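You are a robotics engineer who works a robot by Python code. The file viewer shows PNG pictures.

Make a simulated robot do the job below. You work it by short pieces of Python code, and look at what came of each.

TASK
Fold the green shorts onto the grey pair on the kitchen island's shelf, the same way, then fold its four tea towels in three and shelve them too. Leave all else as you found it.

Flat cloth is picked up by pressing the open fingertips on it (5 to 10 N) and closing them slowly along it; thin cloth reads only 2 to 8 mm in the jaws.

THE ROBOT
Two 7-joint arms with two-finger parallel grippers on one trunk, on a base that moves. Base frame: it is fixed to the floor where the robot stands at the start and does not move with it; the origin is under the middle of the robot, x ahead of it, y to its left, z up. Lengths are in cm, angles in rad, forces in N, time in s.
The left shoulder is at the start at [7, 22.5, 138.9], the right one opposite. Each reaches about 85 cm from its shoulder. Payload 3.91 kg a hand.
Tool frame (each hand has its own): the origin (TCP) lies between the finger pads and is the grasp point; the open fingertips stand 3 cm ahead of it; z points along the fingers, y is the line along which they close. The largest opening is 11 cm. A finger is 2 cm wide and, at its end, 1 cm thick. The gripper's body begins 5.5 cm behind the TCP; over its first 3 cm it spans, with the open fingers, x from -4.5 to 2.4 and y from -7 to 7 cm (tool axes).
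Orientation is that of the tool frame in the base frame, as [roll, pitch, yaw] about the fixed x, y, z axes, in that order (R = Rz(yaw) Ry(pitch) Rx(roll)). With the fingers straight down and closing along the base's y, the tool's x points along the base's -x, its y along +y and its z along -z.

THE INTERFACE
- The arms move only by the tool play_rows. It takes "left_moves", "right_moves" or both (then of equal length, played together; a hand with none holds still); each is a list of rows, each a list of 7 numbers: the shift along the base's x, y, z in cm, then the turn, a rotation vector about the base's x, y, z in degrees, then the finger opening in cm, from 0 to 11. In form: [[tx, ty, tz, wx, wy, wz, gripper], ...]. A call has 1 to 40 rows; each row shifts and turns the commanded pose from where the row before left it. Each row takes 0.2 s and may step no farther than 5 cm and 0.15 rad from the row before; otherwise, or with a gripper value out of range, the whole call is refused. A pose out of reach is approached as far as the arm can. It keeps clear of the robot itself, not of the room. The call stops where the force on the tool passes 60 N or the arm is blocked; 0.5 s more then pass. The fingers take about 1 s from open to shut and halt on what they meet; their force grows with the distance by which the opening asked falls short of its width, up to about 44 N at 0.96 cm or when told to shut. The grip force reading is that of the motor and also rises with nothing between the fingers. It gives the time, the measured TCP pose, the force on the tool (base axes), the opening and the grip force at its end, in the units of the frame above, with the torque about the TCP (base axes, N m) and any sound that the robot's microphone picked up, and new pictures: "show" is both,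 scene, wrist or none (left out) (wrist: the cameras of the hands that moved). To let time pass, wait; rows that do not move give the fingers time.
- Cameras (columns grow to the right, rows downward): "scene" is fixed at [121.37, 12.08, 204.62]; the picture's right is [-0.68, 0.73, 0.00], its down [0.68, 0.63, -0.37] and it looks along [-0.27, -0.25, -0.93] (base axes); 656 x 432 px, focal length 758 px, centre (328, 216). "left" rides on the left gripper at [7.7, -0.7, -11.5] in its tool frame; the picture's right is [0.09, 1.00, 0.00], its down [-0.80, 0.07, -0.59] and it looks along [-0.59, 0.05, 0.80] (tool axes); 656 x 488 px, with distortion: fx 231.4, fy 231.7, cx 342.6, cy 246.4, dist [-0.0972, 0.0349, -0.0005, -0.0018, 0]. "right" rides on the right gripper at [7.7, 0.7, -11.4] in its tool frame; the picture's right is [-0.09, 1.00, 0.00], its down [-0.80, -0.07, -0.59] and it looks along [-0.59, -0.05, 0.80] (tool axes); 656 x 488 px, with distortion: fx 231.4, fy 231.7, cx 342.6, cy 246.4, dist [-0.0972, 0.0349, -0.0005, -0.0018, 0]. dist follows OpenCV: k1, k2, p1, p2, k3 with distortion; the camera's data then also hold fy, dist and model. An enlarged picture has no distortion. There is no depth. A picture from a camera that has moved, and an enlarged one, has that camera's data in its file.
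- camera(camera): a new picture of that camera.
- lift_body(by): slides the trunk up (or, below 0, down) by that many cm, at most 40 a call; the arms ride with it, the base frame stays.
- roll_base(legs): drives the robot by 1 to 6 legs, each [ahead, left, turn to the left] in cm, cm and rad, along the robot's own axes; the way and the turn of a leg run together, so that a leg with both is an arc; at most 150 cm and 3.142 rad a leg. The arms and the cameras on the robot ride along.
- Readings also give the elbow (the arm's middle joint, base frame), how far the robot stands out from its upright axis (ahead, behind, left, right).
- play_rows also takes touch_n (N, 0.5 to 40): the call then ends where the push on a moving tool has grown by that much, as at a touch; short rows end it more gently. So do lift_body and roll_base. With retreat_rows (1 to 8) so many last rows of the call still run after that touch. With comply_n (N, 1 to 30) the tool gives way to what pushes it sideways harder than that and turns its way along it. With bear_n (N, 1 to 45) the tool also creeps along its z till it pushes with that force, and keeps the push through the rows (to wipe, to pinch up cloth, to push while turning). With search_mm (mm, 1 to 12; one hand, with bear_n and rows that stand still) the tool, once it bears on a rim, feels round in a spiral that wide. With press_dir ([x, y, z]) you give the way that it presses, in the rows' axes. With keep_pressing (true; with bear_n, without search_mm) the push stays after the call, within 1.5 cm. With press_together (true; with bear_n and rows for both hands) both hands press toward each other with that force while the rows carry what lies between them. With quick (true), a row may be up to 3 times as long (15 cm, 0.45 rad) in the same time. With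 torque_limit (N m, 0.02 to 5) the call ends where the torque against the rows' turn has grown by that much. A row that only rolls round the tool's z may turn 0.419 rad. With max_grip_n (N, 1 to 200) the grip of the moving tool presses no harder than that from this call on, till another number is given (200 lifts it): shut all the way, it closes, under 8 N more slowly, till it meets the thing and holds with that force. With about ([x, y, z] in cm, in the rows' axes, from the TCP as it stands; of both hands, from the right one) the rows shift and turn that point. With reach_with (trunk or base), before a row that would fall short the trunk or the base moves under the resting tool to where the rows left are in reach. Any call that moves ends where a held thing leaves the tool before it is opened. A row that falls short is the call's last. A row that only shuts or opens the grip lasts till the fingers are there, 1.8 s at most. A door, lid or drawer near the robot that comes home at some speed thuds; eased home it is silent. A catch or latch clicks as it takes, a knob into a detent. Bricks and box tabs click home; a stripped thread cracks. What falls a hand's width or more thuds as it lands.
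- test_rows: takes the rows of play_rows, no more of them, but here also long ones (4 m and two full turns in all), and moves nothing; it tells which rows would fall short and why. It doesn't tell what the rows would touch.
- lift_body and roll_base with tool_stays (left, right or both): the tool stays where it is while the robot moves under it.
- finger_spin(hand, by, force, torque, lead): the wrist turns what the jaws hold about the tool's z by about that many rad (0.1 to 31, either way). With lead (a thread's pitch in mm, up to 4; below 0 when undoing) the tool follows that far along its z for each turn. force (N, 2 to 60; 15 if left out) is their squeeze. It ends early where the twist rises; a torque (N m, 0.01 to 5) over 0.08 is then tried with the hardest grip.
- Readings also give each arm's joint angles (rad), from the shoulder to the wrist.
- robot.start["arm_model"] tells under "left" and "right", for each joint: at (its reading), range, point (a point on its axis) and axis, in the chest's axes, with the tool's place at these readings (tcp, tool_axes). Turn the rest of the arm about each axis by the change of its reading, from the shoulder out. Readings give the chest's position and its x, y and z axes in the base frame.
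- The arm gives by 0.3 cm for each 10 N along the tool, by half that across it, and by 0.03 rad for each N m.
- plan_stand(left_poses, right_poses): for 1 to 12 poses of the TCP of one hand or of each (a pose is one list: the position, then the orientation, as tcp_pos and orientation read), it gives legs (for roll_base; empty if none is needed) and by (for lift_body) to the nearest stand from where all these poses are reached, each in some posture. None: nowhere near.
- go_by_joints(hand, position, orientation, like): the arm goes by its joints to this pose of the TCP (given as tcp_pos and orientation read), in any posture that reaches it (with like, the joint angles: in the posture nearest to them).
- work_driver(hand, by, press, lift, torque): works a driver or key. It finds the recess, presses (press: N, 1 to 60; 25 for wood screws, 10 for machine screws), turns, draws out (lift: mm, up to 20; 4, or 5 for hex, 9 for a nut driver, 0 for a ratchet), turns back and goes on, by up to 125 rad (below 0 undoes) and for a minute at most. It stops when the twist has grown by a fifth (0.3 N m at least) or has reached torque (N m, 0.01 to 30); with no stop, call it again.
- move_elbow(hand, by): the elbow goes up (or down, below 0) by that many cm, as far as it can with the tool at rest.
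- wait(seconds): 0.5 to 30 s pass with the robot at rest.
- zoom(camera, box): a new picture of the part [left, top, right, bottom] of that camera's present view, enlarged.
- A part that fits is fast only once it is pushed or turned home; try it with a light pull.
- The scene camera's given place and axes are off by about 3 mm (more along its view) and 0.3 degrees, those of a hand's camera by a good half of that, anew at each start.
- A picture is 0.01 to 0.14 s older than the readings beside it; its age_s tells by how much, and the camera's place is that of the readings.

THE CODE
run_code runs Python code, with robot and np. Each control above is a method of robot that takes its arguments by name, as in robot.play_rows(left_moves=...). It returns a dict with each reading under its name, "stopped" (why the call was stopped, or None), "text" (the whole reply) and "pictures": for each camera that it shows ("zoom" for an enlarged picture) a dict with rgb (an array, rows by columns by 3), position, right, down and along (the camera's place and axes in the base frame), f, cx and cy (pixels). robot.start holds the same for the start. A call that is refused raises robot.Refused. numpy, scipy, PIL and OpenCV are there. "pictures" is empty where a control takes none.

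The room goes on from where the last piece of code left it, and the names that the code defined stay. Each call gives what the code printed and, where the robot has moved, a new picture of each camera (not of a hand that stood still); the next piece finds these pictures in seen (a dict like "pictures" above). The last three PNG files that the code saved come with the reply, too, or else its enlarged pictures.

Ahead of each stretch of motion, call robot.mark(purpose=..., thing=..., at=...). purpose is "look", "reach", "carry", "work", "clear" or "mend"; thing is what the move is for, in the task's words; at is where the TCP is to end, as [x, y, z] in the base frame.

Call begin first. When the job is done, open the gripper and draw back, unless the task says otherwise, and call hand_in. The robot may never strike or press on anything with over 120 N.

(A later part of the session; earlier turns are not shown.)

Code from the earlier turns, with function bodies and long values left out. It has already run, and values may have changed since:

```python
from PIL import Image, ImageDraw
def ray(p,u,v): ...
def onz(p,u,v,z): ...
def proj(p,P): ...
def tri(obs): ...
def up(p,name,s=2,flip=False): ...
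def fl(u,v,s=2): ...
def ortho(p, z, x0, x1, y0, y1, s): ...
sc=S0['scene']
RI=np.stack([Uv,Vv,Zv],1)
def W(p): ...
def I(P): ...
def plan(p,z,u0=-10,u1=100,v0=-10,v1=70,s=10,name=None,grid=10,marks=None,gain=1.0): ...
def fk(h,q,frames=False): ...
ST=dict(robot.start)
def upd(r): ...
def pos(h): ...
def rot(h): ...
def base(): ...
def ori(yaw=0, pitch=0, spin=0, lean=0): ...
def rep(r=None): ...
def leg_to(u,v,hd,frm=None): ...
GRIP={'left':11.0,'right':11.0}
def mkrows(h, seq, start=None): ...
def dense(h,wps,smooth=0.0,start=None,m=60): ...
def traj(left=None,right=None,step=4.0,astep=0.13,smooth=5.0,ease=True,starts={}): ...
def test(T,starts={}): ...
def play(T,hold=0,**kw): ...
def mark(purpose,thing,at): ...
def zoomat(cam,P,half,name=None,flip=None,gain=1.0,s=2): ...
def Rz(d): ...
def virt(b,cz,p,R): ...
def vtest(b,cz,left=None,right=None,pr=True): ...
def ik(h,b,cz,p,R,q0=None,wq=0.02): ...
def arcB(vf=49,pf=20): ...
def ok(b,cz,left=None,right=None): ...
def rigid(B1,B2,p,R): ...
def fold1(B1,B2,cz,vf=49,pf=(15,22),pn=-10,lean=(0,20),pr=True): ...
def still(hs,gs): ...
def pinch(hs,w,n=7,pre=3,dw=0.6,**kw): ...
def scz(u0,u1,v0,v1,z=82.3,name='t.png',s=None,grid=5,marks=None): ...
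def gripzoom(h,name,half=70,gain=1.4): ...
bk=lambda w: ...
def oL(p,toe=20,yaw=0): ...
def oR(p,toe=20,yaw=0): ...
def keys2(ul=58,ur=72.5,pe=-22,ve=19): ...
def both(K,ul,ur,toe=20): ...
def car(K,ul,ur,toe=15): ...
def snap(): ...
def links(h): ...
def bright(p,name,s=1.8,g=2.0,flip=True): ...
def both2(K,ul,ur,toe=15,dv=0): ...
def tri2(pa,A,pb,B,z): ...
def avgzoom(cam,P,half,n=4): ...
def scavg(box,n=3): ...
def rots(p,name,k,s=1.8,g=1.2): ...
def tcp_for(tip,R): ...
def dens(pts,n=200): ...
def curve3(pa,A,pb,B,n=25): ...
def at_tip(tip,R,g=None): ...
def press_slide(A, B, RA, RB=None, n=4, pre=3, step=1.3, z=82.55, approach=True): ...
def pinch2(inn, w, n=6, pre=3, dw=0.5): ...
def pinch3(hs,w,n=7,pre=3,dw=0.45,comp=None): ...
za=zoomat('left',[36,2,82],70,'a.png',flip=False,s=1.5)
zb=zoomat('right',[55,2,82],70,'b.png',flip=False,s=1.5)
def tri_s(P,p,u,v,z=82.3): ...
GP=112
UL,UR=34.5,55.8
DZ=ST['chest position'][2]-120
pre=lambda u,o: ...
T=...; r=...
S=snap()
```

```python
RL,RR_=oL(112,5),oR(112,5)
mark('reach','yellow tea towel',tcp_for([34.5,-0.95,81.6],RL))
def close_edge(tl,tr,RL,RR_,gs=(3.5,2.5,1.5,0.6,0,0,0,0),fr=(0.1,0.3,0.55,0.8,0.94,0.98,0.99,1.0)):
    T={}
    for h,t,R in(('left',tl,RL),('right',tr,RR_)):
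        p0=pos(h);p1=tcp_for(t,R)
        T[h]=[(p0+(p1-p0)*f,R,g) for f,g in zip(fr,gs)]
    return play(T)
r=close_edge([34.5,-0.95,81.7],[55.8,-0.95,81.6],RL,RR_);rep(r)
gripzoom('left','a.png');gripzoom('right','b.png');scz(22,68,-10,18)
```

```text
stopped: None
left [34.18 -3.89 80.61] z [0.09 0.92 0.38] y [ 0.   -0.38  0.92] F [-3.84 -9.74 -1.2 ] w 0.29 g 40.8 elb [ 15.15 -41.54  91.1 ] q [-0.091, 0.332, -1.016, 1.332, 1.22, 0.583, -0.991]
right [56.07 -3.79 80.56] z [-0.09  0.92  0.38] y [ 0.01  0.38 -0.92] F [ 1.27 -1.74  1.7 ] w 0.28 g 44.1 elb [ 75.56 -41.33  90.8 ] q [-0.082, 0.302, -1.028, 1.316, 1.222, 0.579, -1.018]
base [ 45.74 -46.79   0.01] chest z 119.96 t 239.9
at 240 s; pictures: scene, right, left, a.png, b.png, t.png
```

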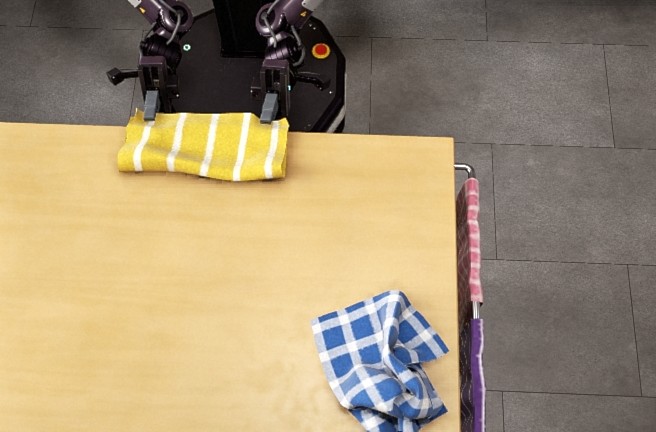

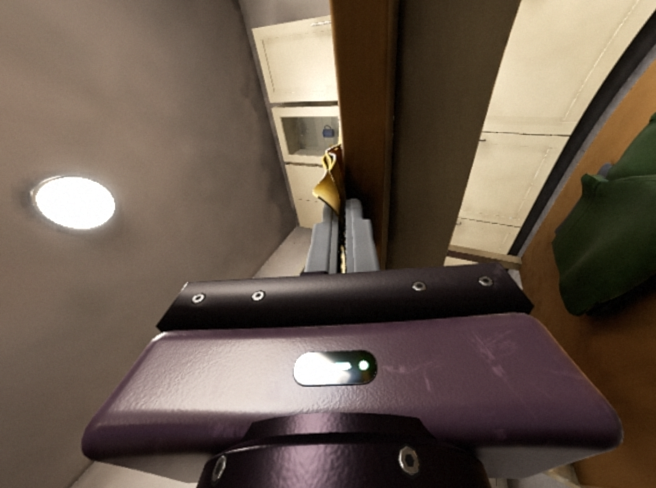

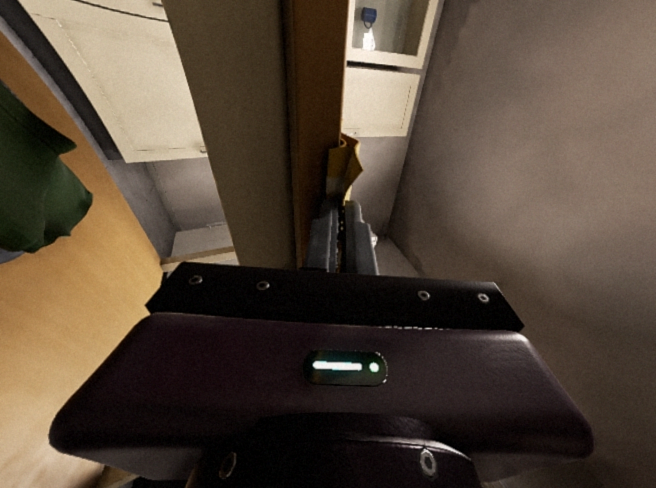

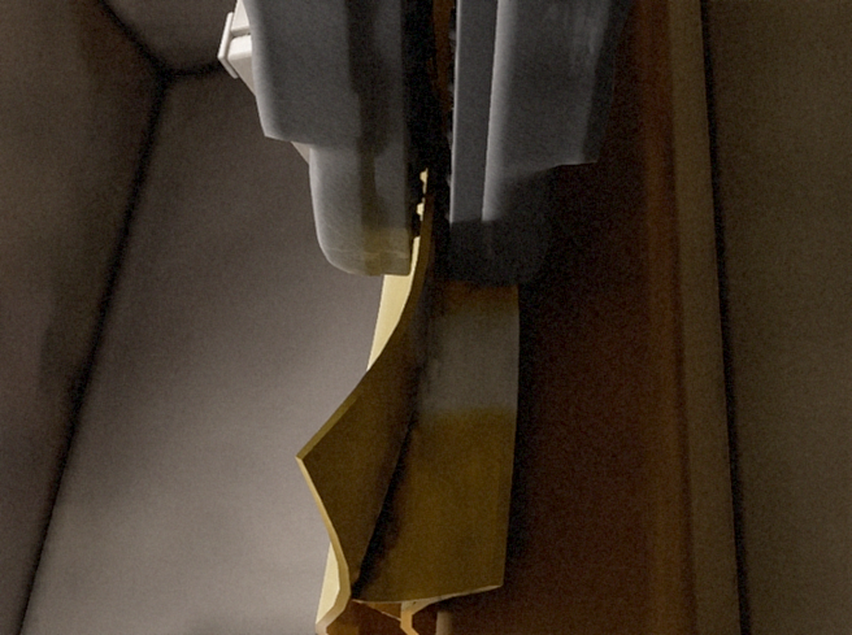

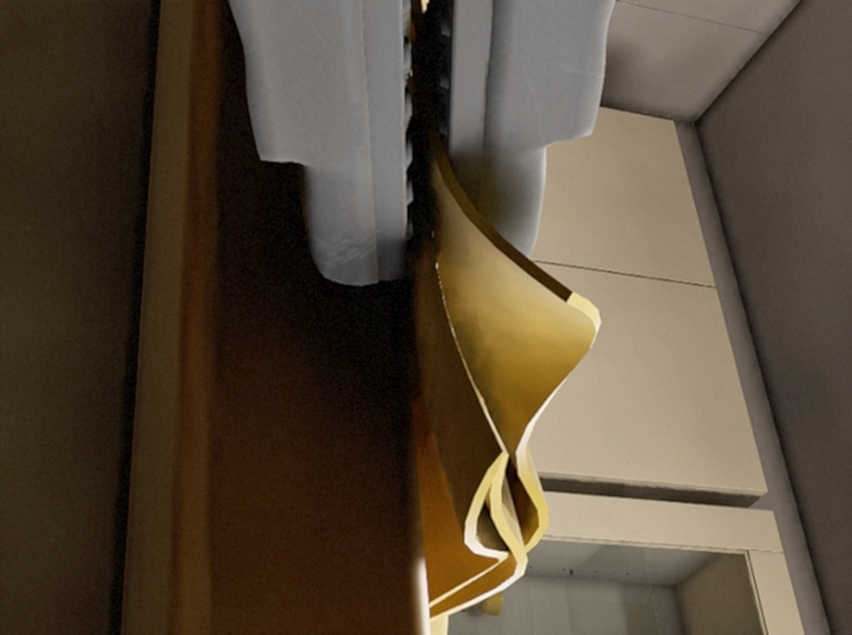

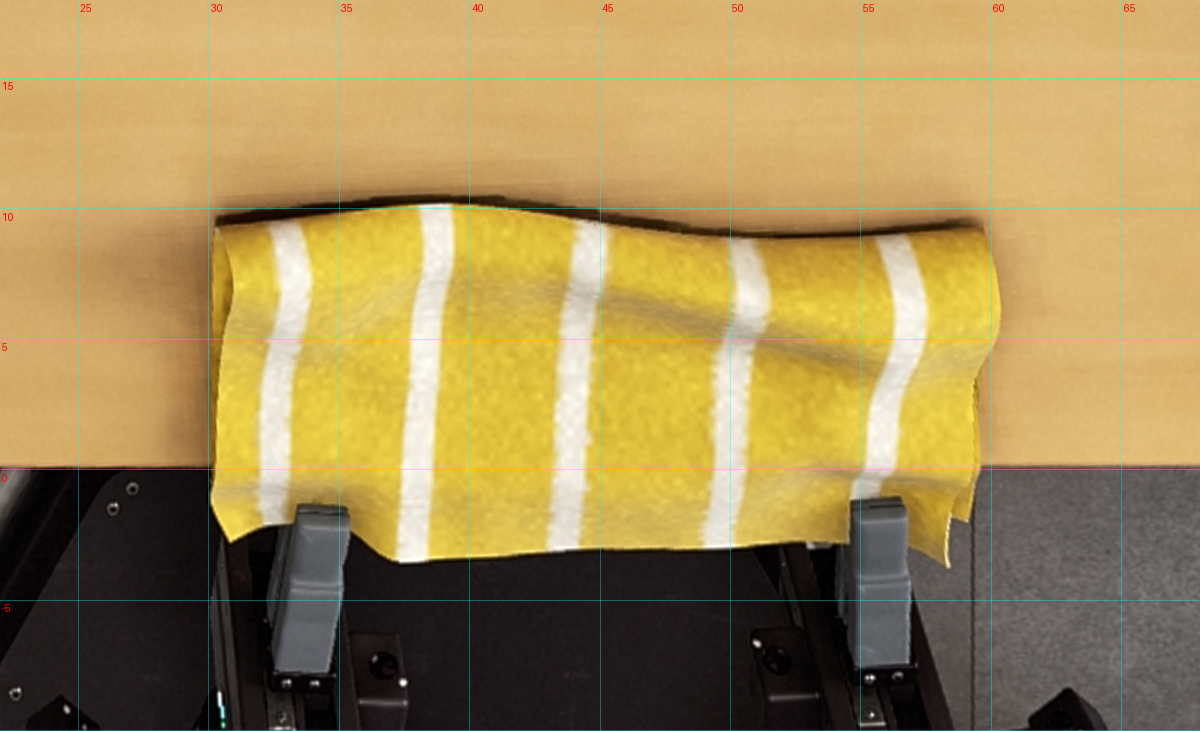

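```python
mark('carry','yellow tea towel',[18,3.5,44.5])
T=traj(left=[([34.15,-5.3,82.5],oL(110,5),0),([34.1,-8,88.5],oL(96,5),0),([34.1,-11.5,90],oL(82,5),0)],
       right=[([56.1,-5.2,82.5],oR(110,5),0),([56.1,-8,88.5],oR(96,5),0),([56.1,-11.5,90],oR(82,5),0)],step=3.0)
r=test(T)
if 'every' in r['text']:
    r=play(T);rep(r)
    print(links('left').round(1),links('right').round(1))
    scz(22,68,-20,12,z=88)
```

```text
TEST every row is in reach
stopped: None
left [ 34.09 -11.31  89.89] z [ 0.09  0.99 -0.15] y [-0.    0.15  0.99] F [-2.67 -3.9  -1.5 ] w 0.22 g 36.5 elb [  4.92 -46.61  97.1 ] q [-0.318, 0.717, -1.133, 2.271, 1.15, -0.101, -1.492]
right [ 56.1  -11.46  89.91] z [-0.09  0.99 -0.14] y [-0.   -0.14 -0.99] F [ 1.01  0.72 -1.2 ] w 0.28 g 44.1 elb [ 85.55 -46.57  96.2 ] q [-0.305, 0.67, -1.155, 2.255, 1.155, -0.091, -1.531]
base [ 45.75 -46.78   0.01] chest z 119.95 t 241.5
[[ 23.2 -40.3 120. ]
 [  4.9 -46.9  97.1]
 [ 31.7 -37.9  93. ]
 [ 32.4 -30.5  92.7]
 [ 34.  -11.7  90. ]] [[ 68.2 -40.3 120. ]
 [ 85.4 -46.8  96.2]
 [ 58.4 -38.   93.1]
 [ 57.7 -30.5  92.7]
 [ 56.  -11.8  90.1]]
at 242 s; pictures: scene, right, left, t.png
```

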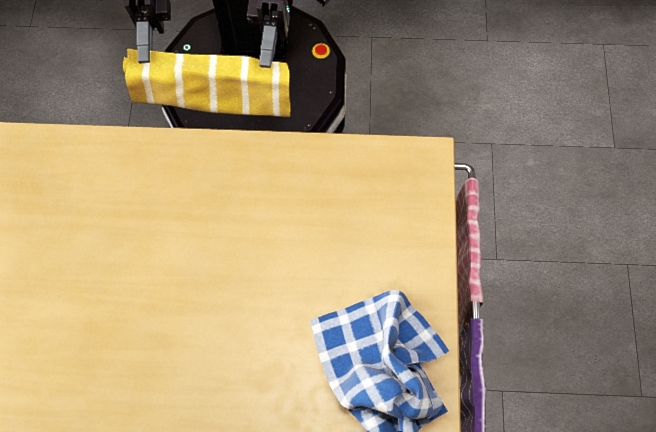

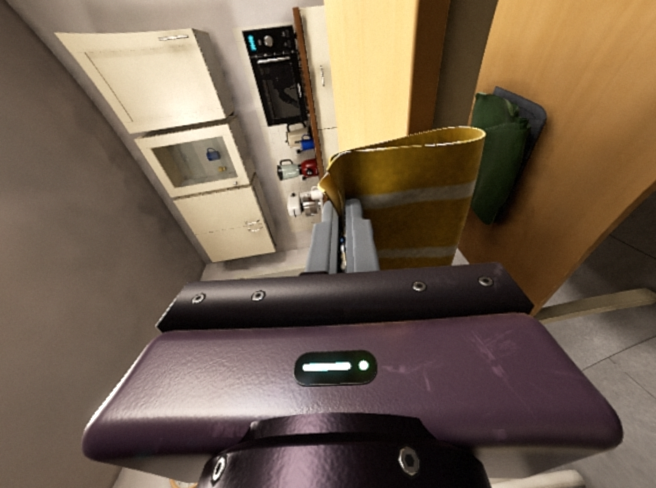

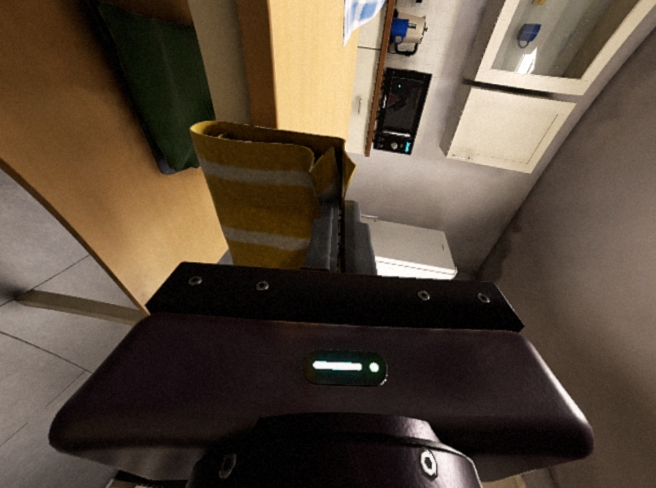

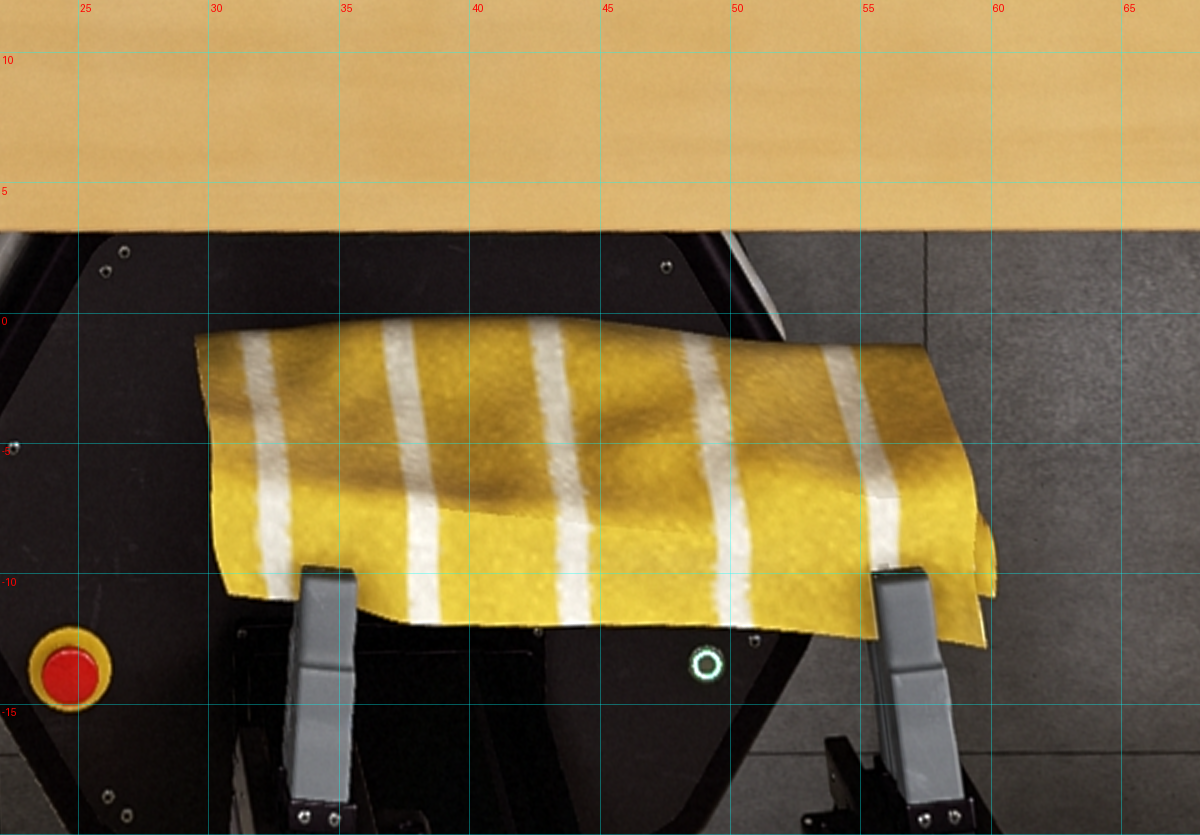

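```python
r=upd(robot.roll_base(legs=[leg_to(30,-46.8,0)]));print(r['stopped'])
r=upd(robot.lift_body(by=-31));rep(r)
print(links('left').round(1),links('right').round(1))
S=snap();bright(S['left'],'a.png',1.5,1.5);bright(S['right'],'b.png',1.5,1.5)
```

```text
None
stopped: None
left [ 18.4  -11.31  58.98] z [ 0.09  0.99 -0.14] y [-0.    0.15  0.99] F [-2.89 -3.84 -0.6 ] w 0.22 g 36.9 elb [-10.76 -46.63  66.1 ] q [-0.318, 0.716, -1.131, 2.271, 1.148, -0.099, -1.494]
right [ 40.33 -11.46  59.02] z [-0.09  0.99 -0.14] y [-0.   -0.14 -0.99] F [-0.92 -0.92 -1.6 ] w 0.28 g 43.7 elb [ 69.8  -46.53  65.2 ] q [-0.304, 0.668, -1.159, 2.253, 1.157, -0.089, -1.531]
base [ 30.13 -46.9    0.01] chest z 89.0 t 249.8
[[  7.5 -40.3  89. ]
 [-10.8 -46.9  66.1]
 [ 16.  -37.9  62.1]
 [ 16.7 -30.4  61.8]
 [ 18.3 -11.7  59.1]] [[ 52.5 -40.3  89.1]
 [ 69.6 -46.9  65.3]
 [ 42.6 -38.1  62.1]
 [ 41.9 -30.6  61.7]
 [ 40.2 -11.9  59.1]]
at 250 s; pictures: scene, right, left, a.png, b.png
```

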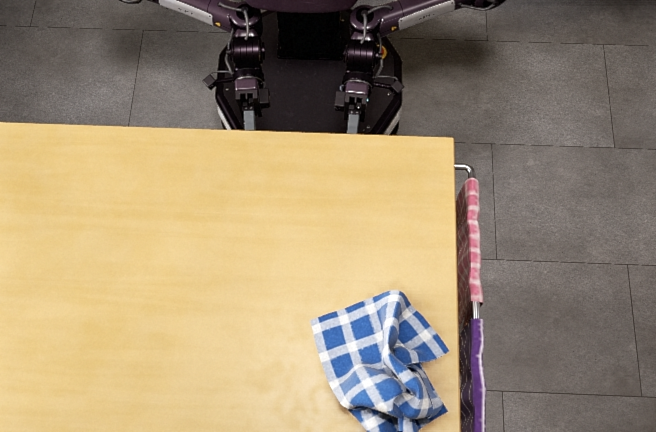

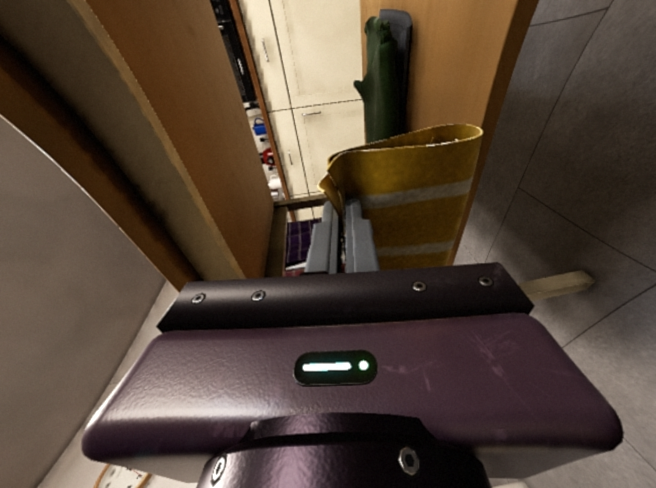

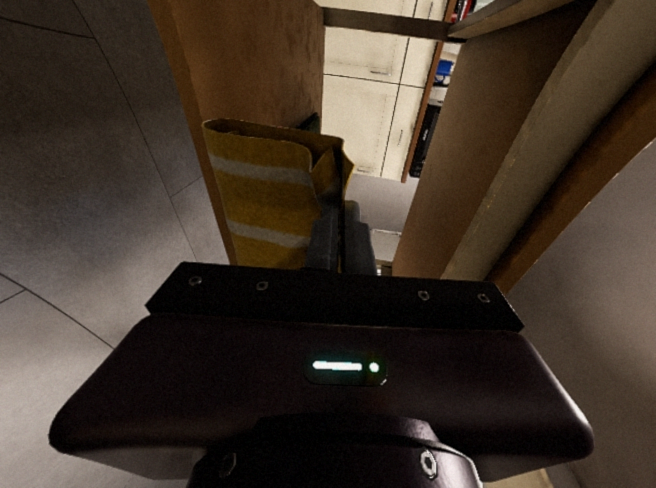

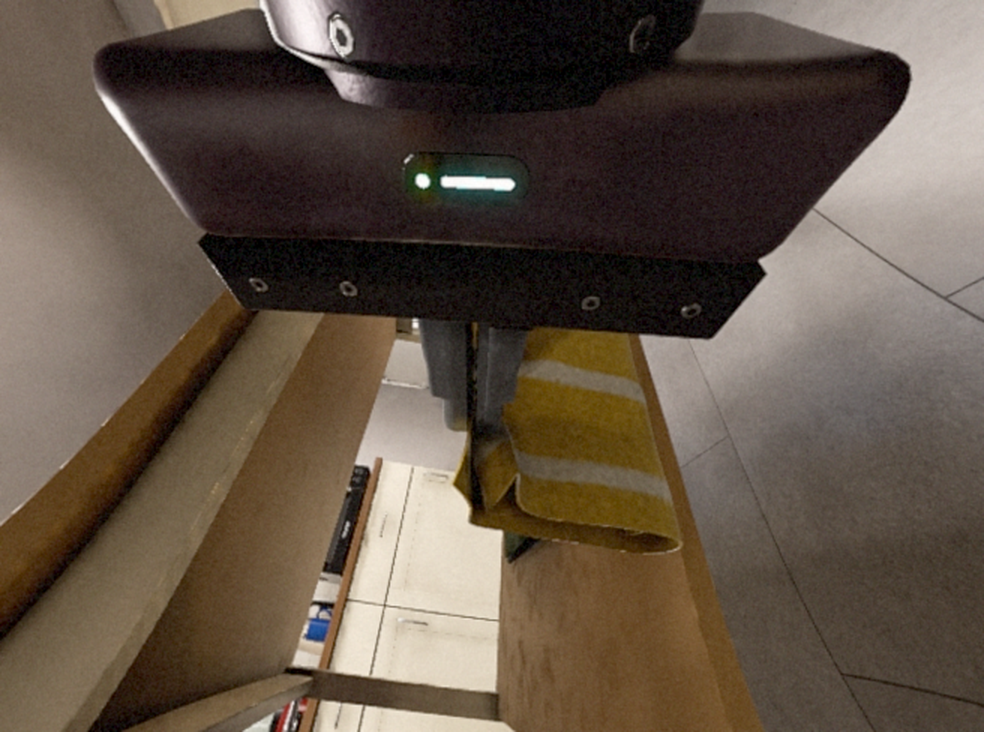

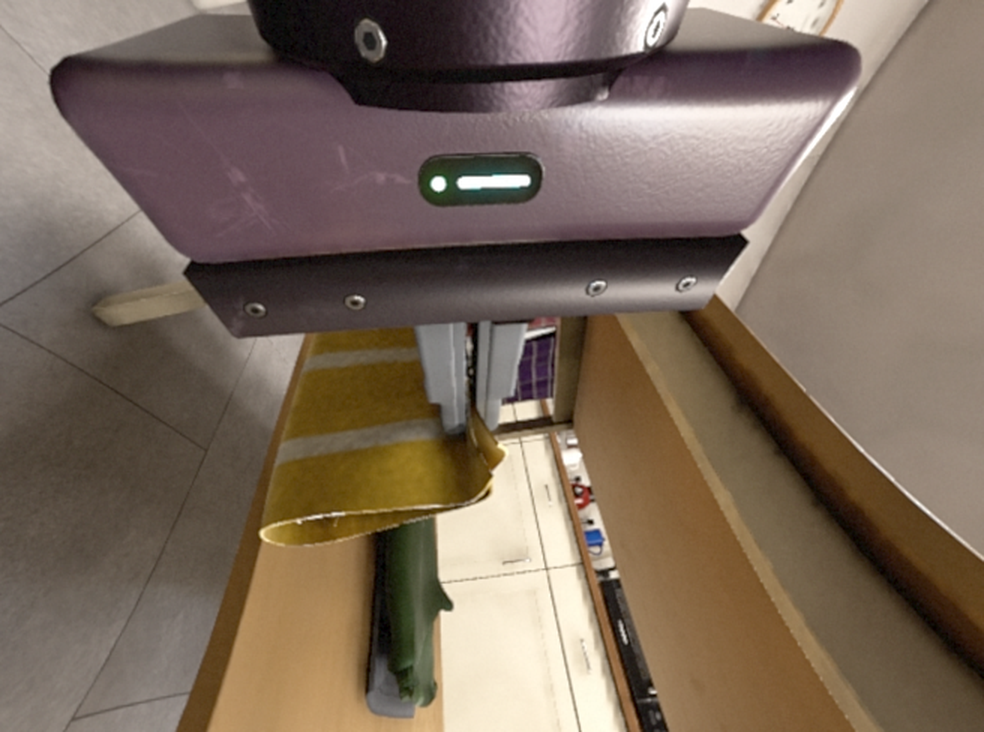

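```python
def zb(cam,box,name,gain=1.8,s=1.5,flip=True,n=2):
    zs=[robot.zoom(camera=cam,box=box)['pictures']['zoom'] for i in range(n)];z=dict(zs[0]);z['rgb']=np.mean([q['rgb'] for q in zs],0).astype(np.uint8)
    up({'rgb':(255*(z['rgb']/255.)**(1/gain)).astype(np.uint8)},name,s,flip);return z
zl=zb('left',[185,105,405,275],'a.png',2.2);zr=zb('right',[290,105,510,275],'b.png',1.6)
```

```text
at 250 s; pictures: a.png, b.png
```

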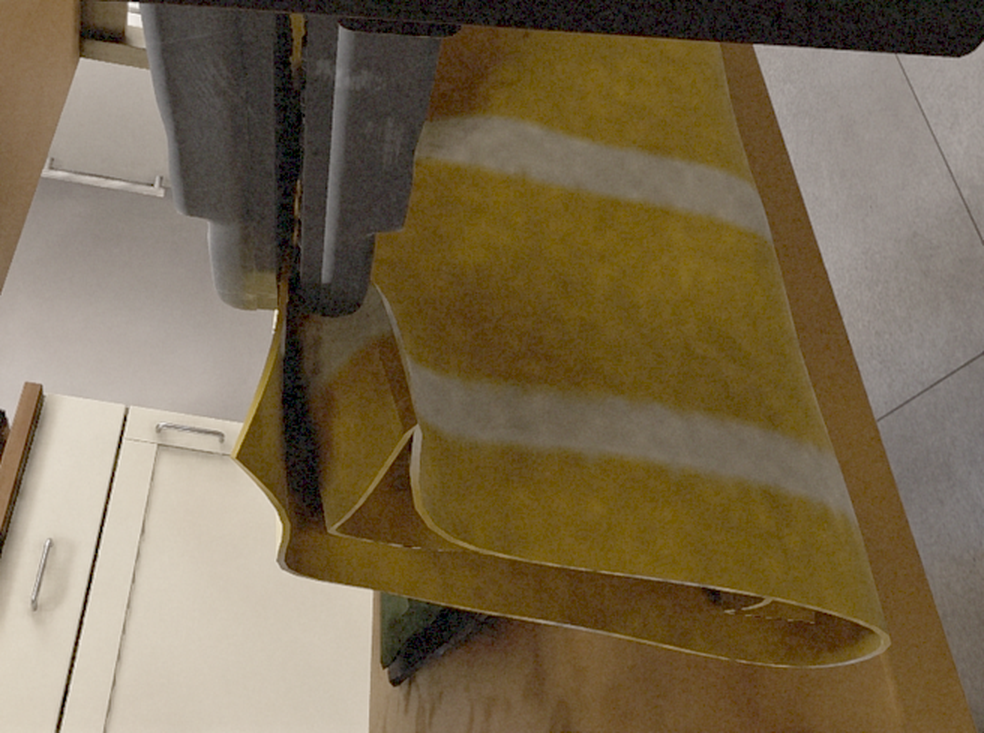

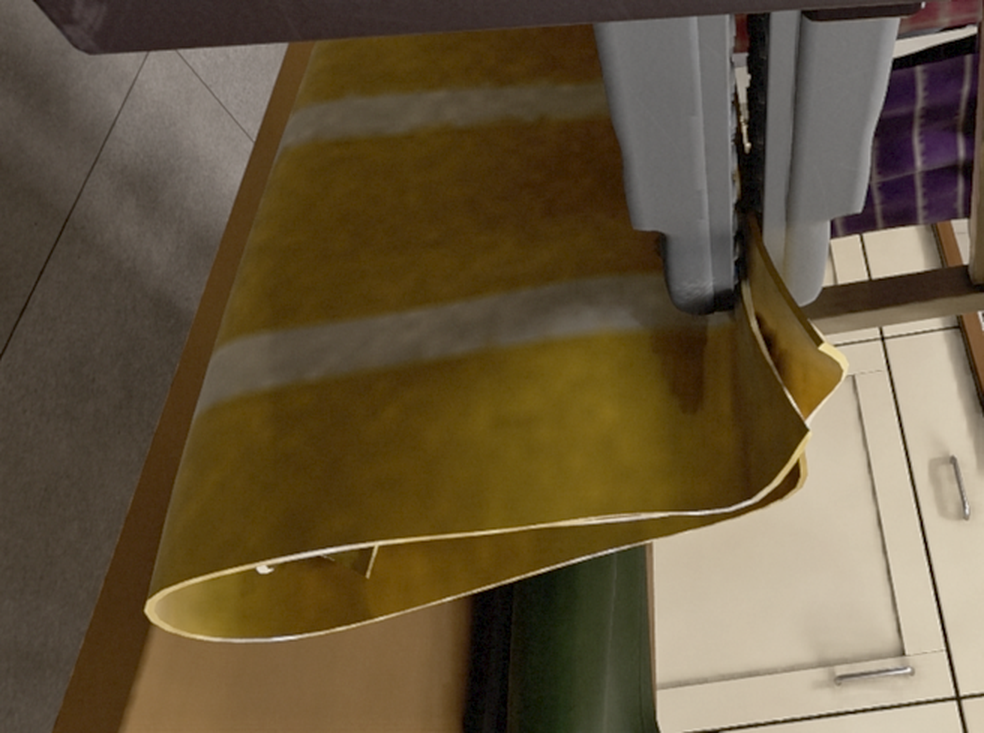

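```python
def onu(p,px,py,u):
    o,d=ray(p,px,py);o=I(o);d=d@RI
    return o+d*(u-o[0])/d[0]
def onv(p,px,py,v):
    o,d=ray(p,px,py);o=I(o);d=d@RI
    return o+d*(v-o[1])/d[1]
print(onu(S['right'],483,130,44),onu(S['left'],203,124,14.3))
print(onu(S['right'],350,150,44),onu(S['left'],340,138,14.3))
K=[(3,57.5,78,0),(13.5,55,72,0),(12,51,70,0),(7.5,46.5,72,0),(3.2,44.4,76,0)]
T=traj(**both(K,18.4,40.35,5),step=3.5);r=test(T)
```

```text
[44.   -6.78 47.83] [14.3  -6.52 47.92]
[44.   -7.5  57.55] [14.3  -5.87 57.49]
TEST every row is in reach
at 250 s; pictures: scene
```

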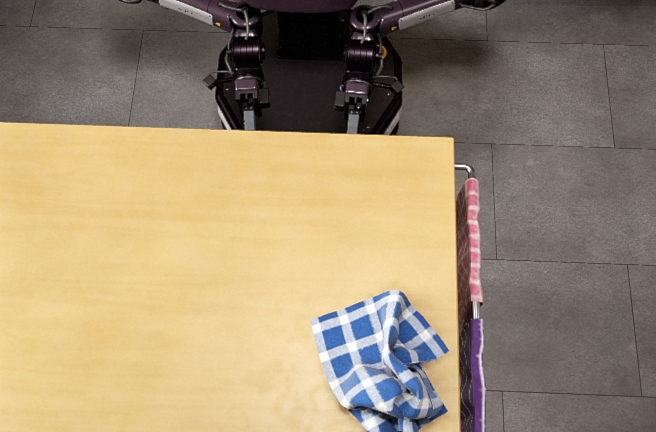

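```python
K=[(4,57.5,76,0),(15,55,68,0),(12.8,51.5,68,0),(8.3,47.8,70,0),(4.2,44.5,74,0)]
T=traj(**both(K,18.4,40.35,5),step=3.2,smooth=3);r=test(T)
if 'every' in r['text']:
    r=play(T);rep(r)
    S=snap();bright(S['left'],'a.png',1.5,1.8);bright(S['right'],'b.png',1.5,1.5)
```

```text
TEST every row is in reach
stopped: None
left [18.44  4.2  44.44] z [ 0.08  0.96 -0.28] y [0.   0.28 0.96] F [-3.52 -3.04 -1.  ] w 0.22 g 37.2 elb [ -4.76 -38.22  61.7 ] q [0.023, 0.476, -0.956, 1.597, 0.742, -0.246, -1.075]
right [40.45  4.28 44.41] z [-0.08  0.96 -0.28] y [ 0.   -0.28 -0.96] F [-1.68 -0.27 -1.1 ] w 0.28 g 44.0 elb [ 63.76 -38.21  61.2 ] q [0.017, 0.435, -0.946, 1.583, 0.74, -0.241, -1.11]
base [ 30.13 -46.9    0.01] chest z 89.01 t 253.9
at 254 s; pictures: scene, right, left, a.png, b.png
```

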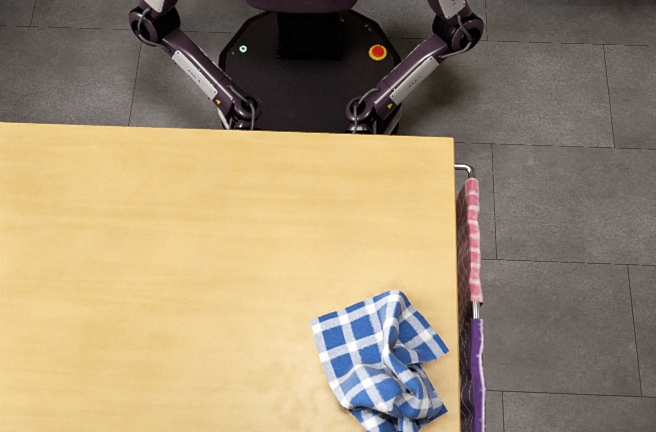

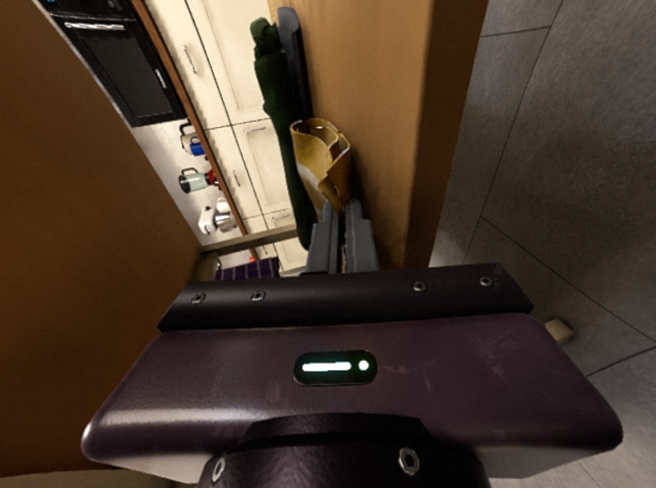

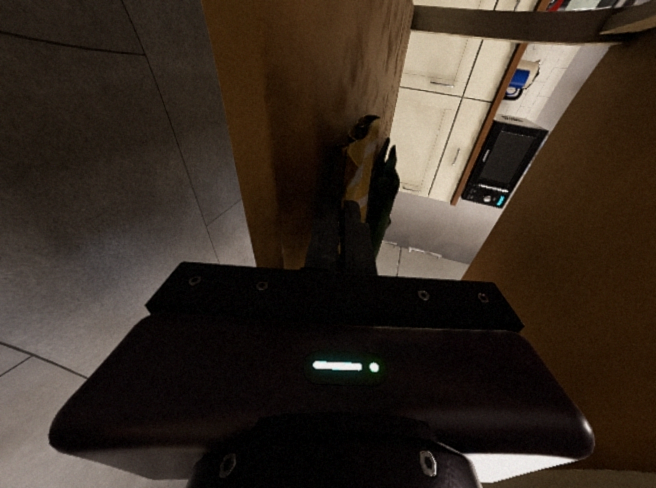

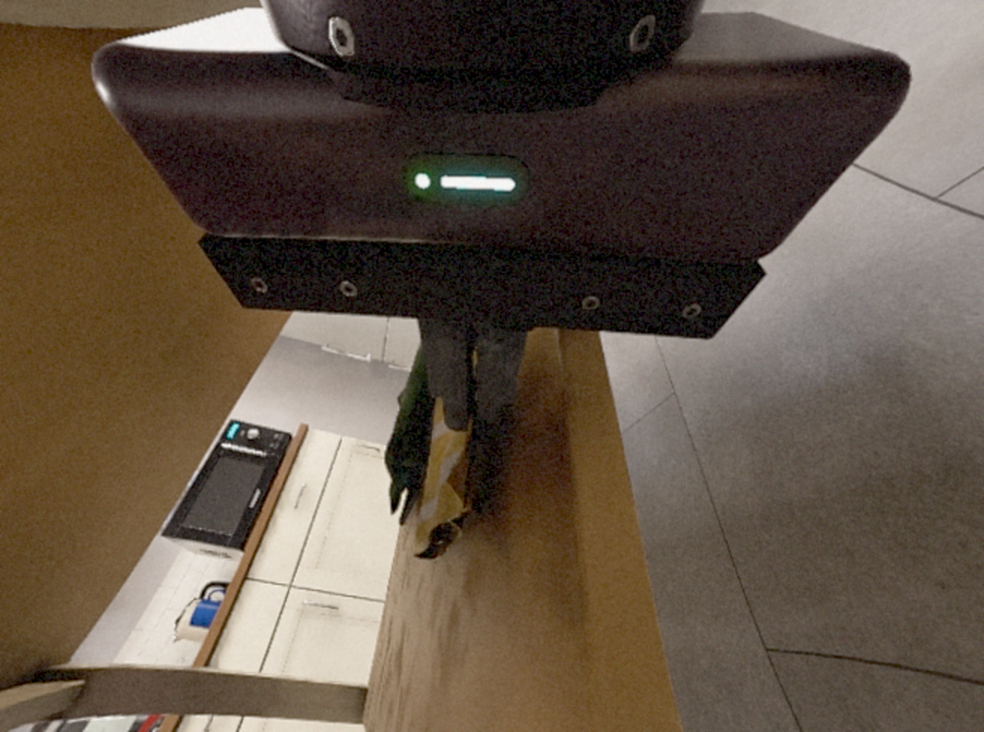

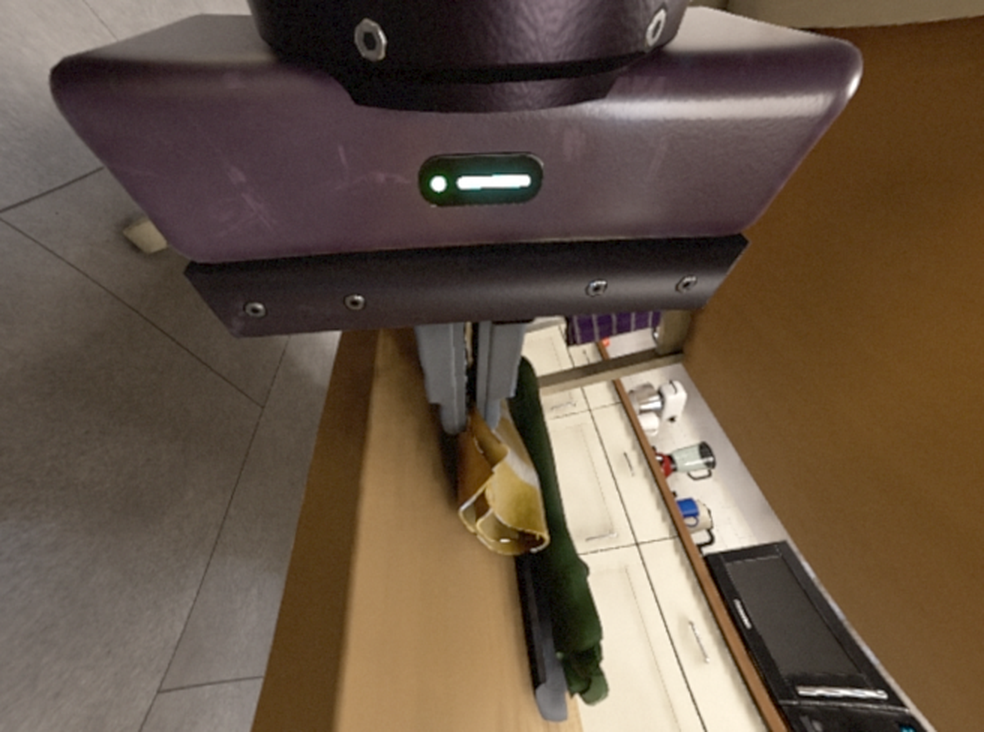

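```python
mark('clear','yellow tea towel',[18.4,-9,58])
def release_shelf(ul,ur,v,z,p,toe=5,g=2.6,back=6.0):
    K=[(v-0.05,z+0.55,p,g*.45),(v-0.1,z+1.15,p,g),(v-0.2,z+1.25,p,g),(v-0.35,z+1.3,p,g),(v-1.2,z+1.3,p,g),(v-3,z+1.35,p,g),(v-back,z+1.8,p,g)]
    return {h:[(np.array([u,a,b]),o(c,toe),d) for a,b,c,d in K] for h,u,o in(('left',ul,oL),('right',ur,oR))}
T=release_shelf(18.4,40.4,4.2,44.45,74)
st={h:T[h][-1] for h in T}
T2=traj(**both([(-6,49,70,2.6),(-8,58,62,3.0)],18.4,40.4,5),starts=st,ease=False,step=3.5)
T={h:T[h]+T2[h] for h in T}
r=test(T)
if 'every' in r['text']:
    r=play(T);rep(r)
    S=snap();bright(S['left'],'a.png',1.5,1.8);bright(S['right'],'b.png',1.5,1.5)
    a=plan(S['left'],43,5,60,-2,50,14,gain=2.0,name='c.png',grid=5)
```

```text
TEST every row is in reach
stopped: None
left [18.33 -8.   57.98] z [ 0.09  0.88 -0.47] y [-0.    0.47  0.88] F [-2.64 -4.32 -1.4 ] w 3.01 g 0.0 elb [-10.16 -44.39  65.  ] q [-0.227, 0.684, -0.99, 2.363, 1.021, -0.66, -1.513]
right [40.42 -8.01 58.03] z [-0.09  0.88 -0.47] y [-0.   -0.47 -0.88] F [-0.66 -0.62 -1.  ] w 2.98 g 0.0 elb [ 68.24 -44.67  63.7 ] q [-0.229, 0.604, -1.0, 2.346, 1.051, -0.653, -1.595]
base [ 30.13 -46.9    0.01] chest z 88.94 t 256.9
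at 257 s; pictures: scene, right, left, a.png, b.png, c.png
```

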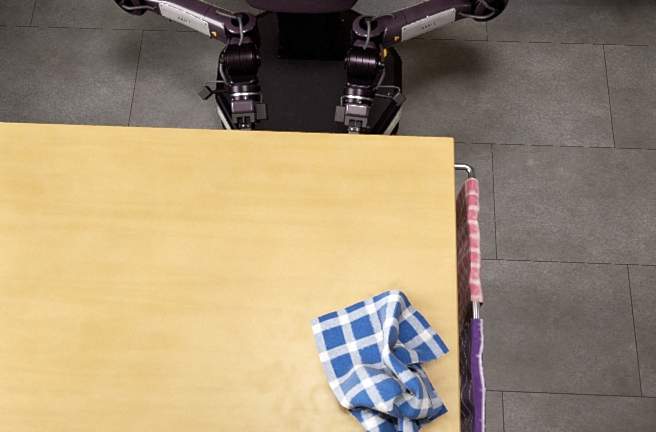

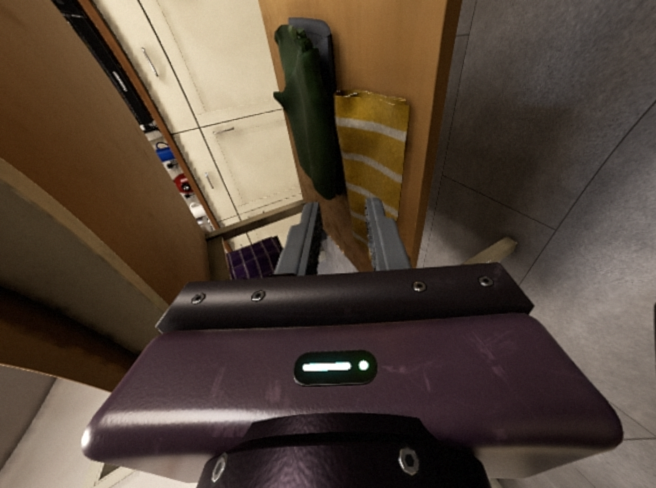

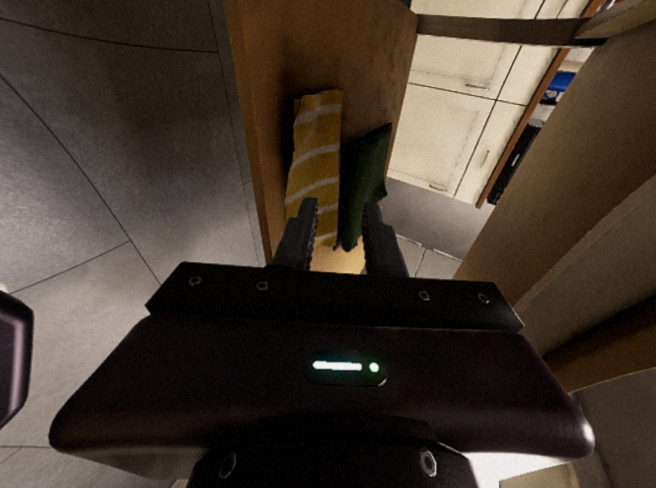

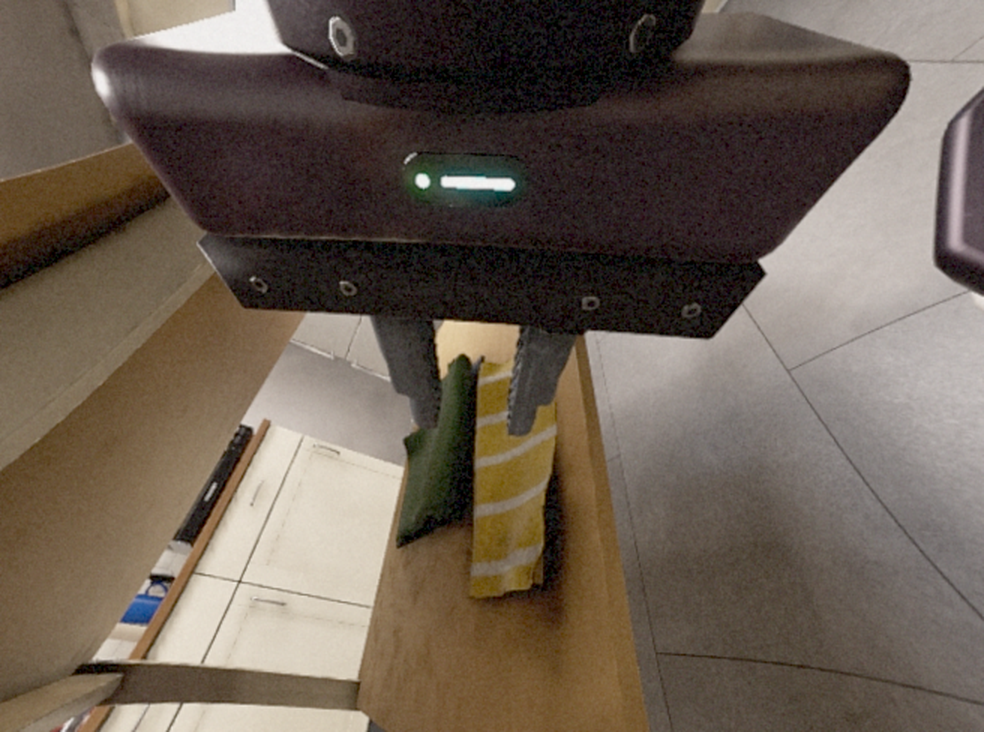

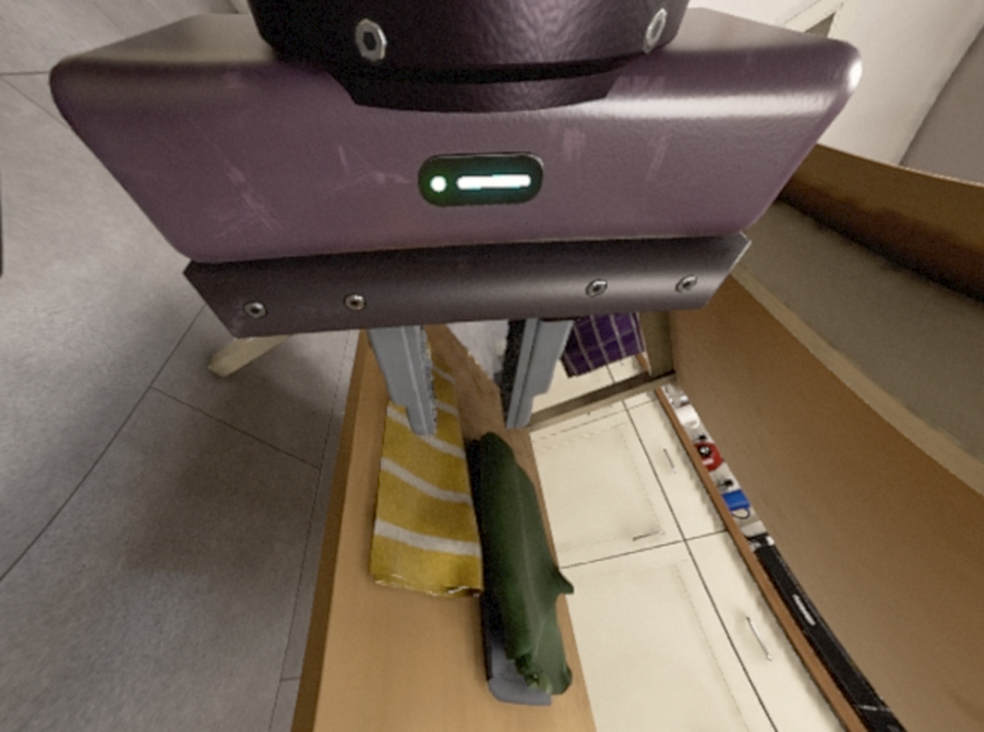

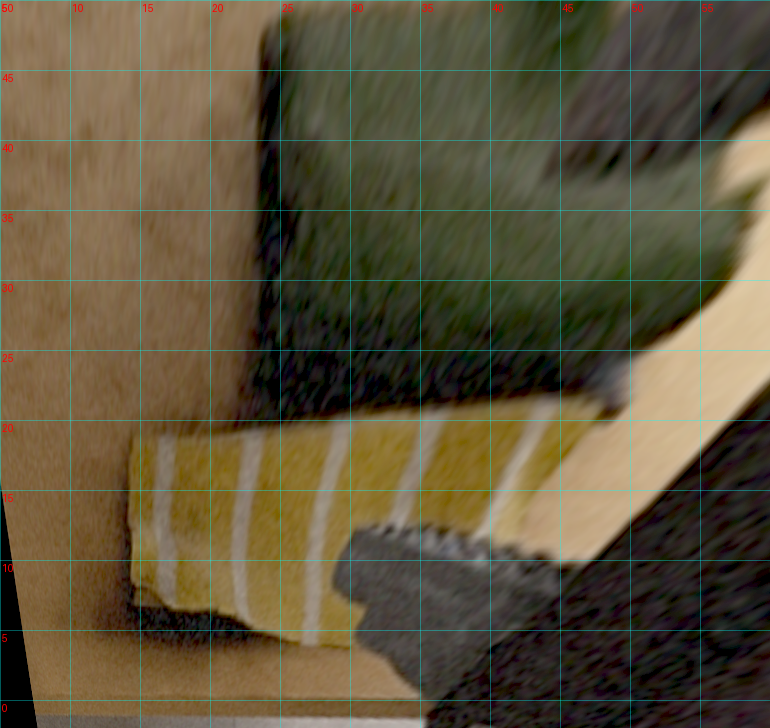

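```python
zl=zb('left',[260,70,380,160],'a.png',2.4,n=4);zr=zb('right',[315,70,435,160],'b.png',1.6)
```

```text
at 257 s; pictures: a.png, b.png
```

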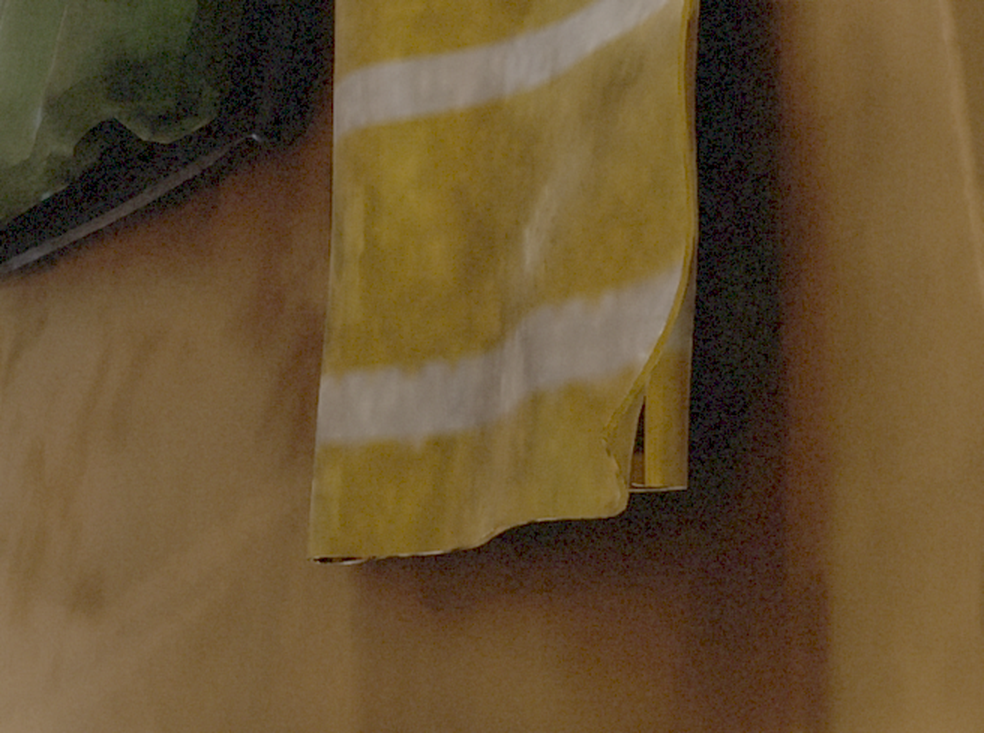

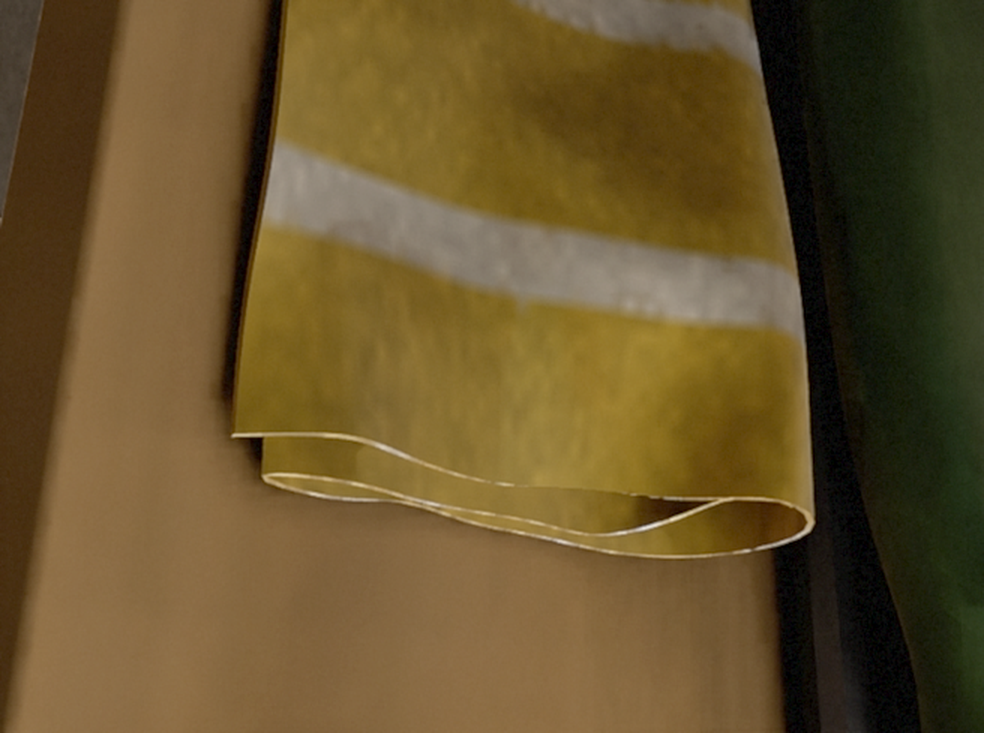

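```python
Z=scz(-6,32,22,60,grid=5)
up(Z,'a.png',1.6)
```

```text
at 257 s; pictures: t.png, a.png
```

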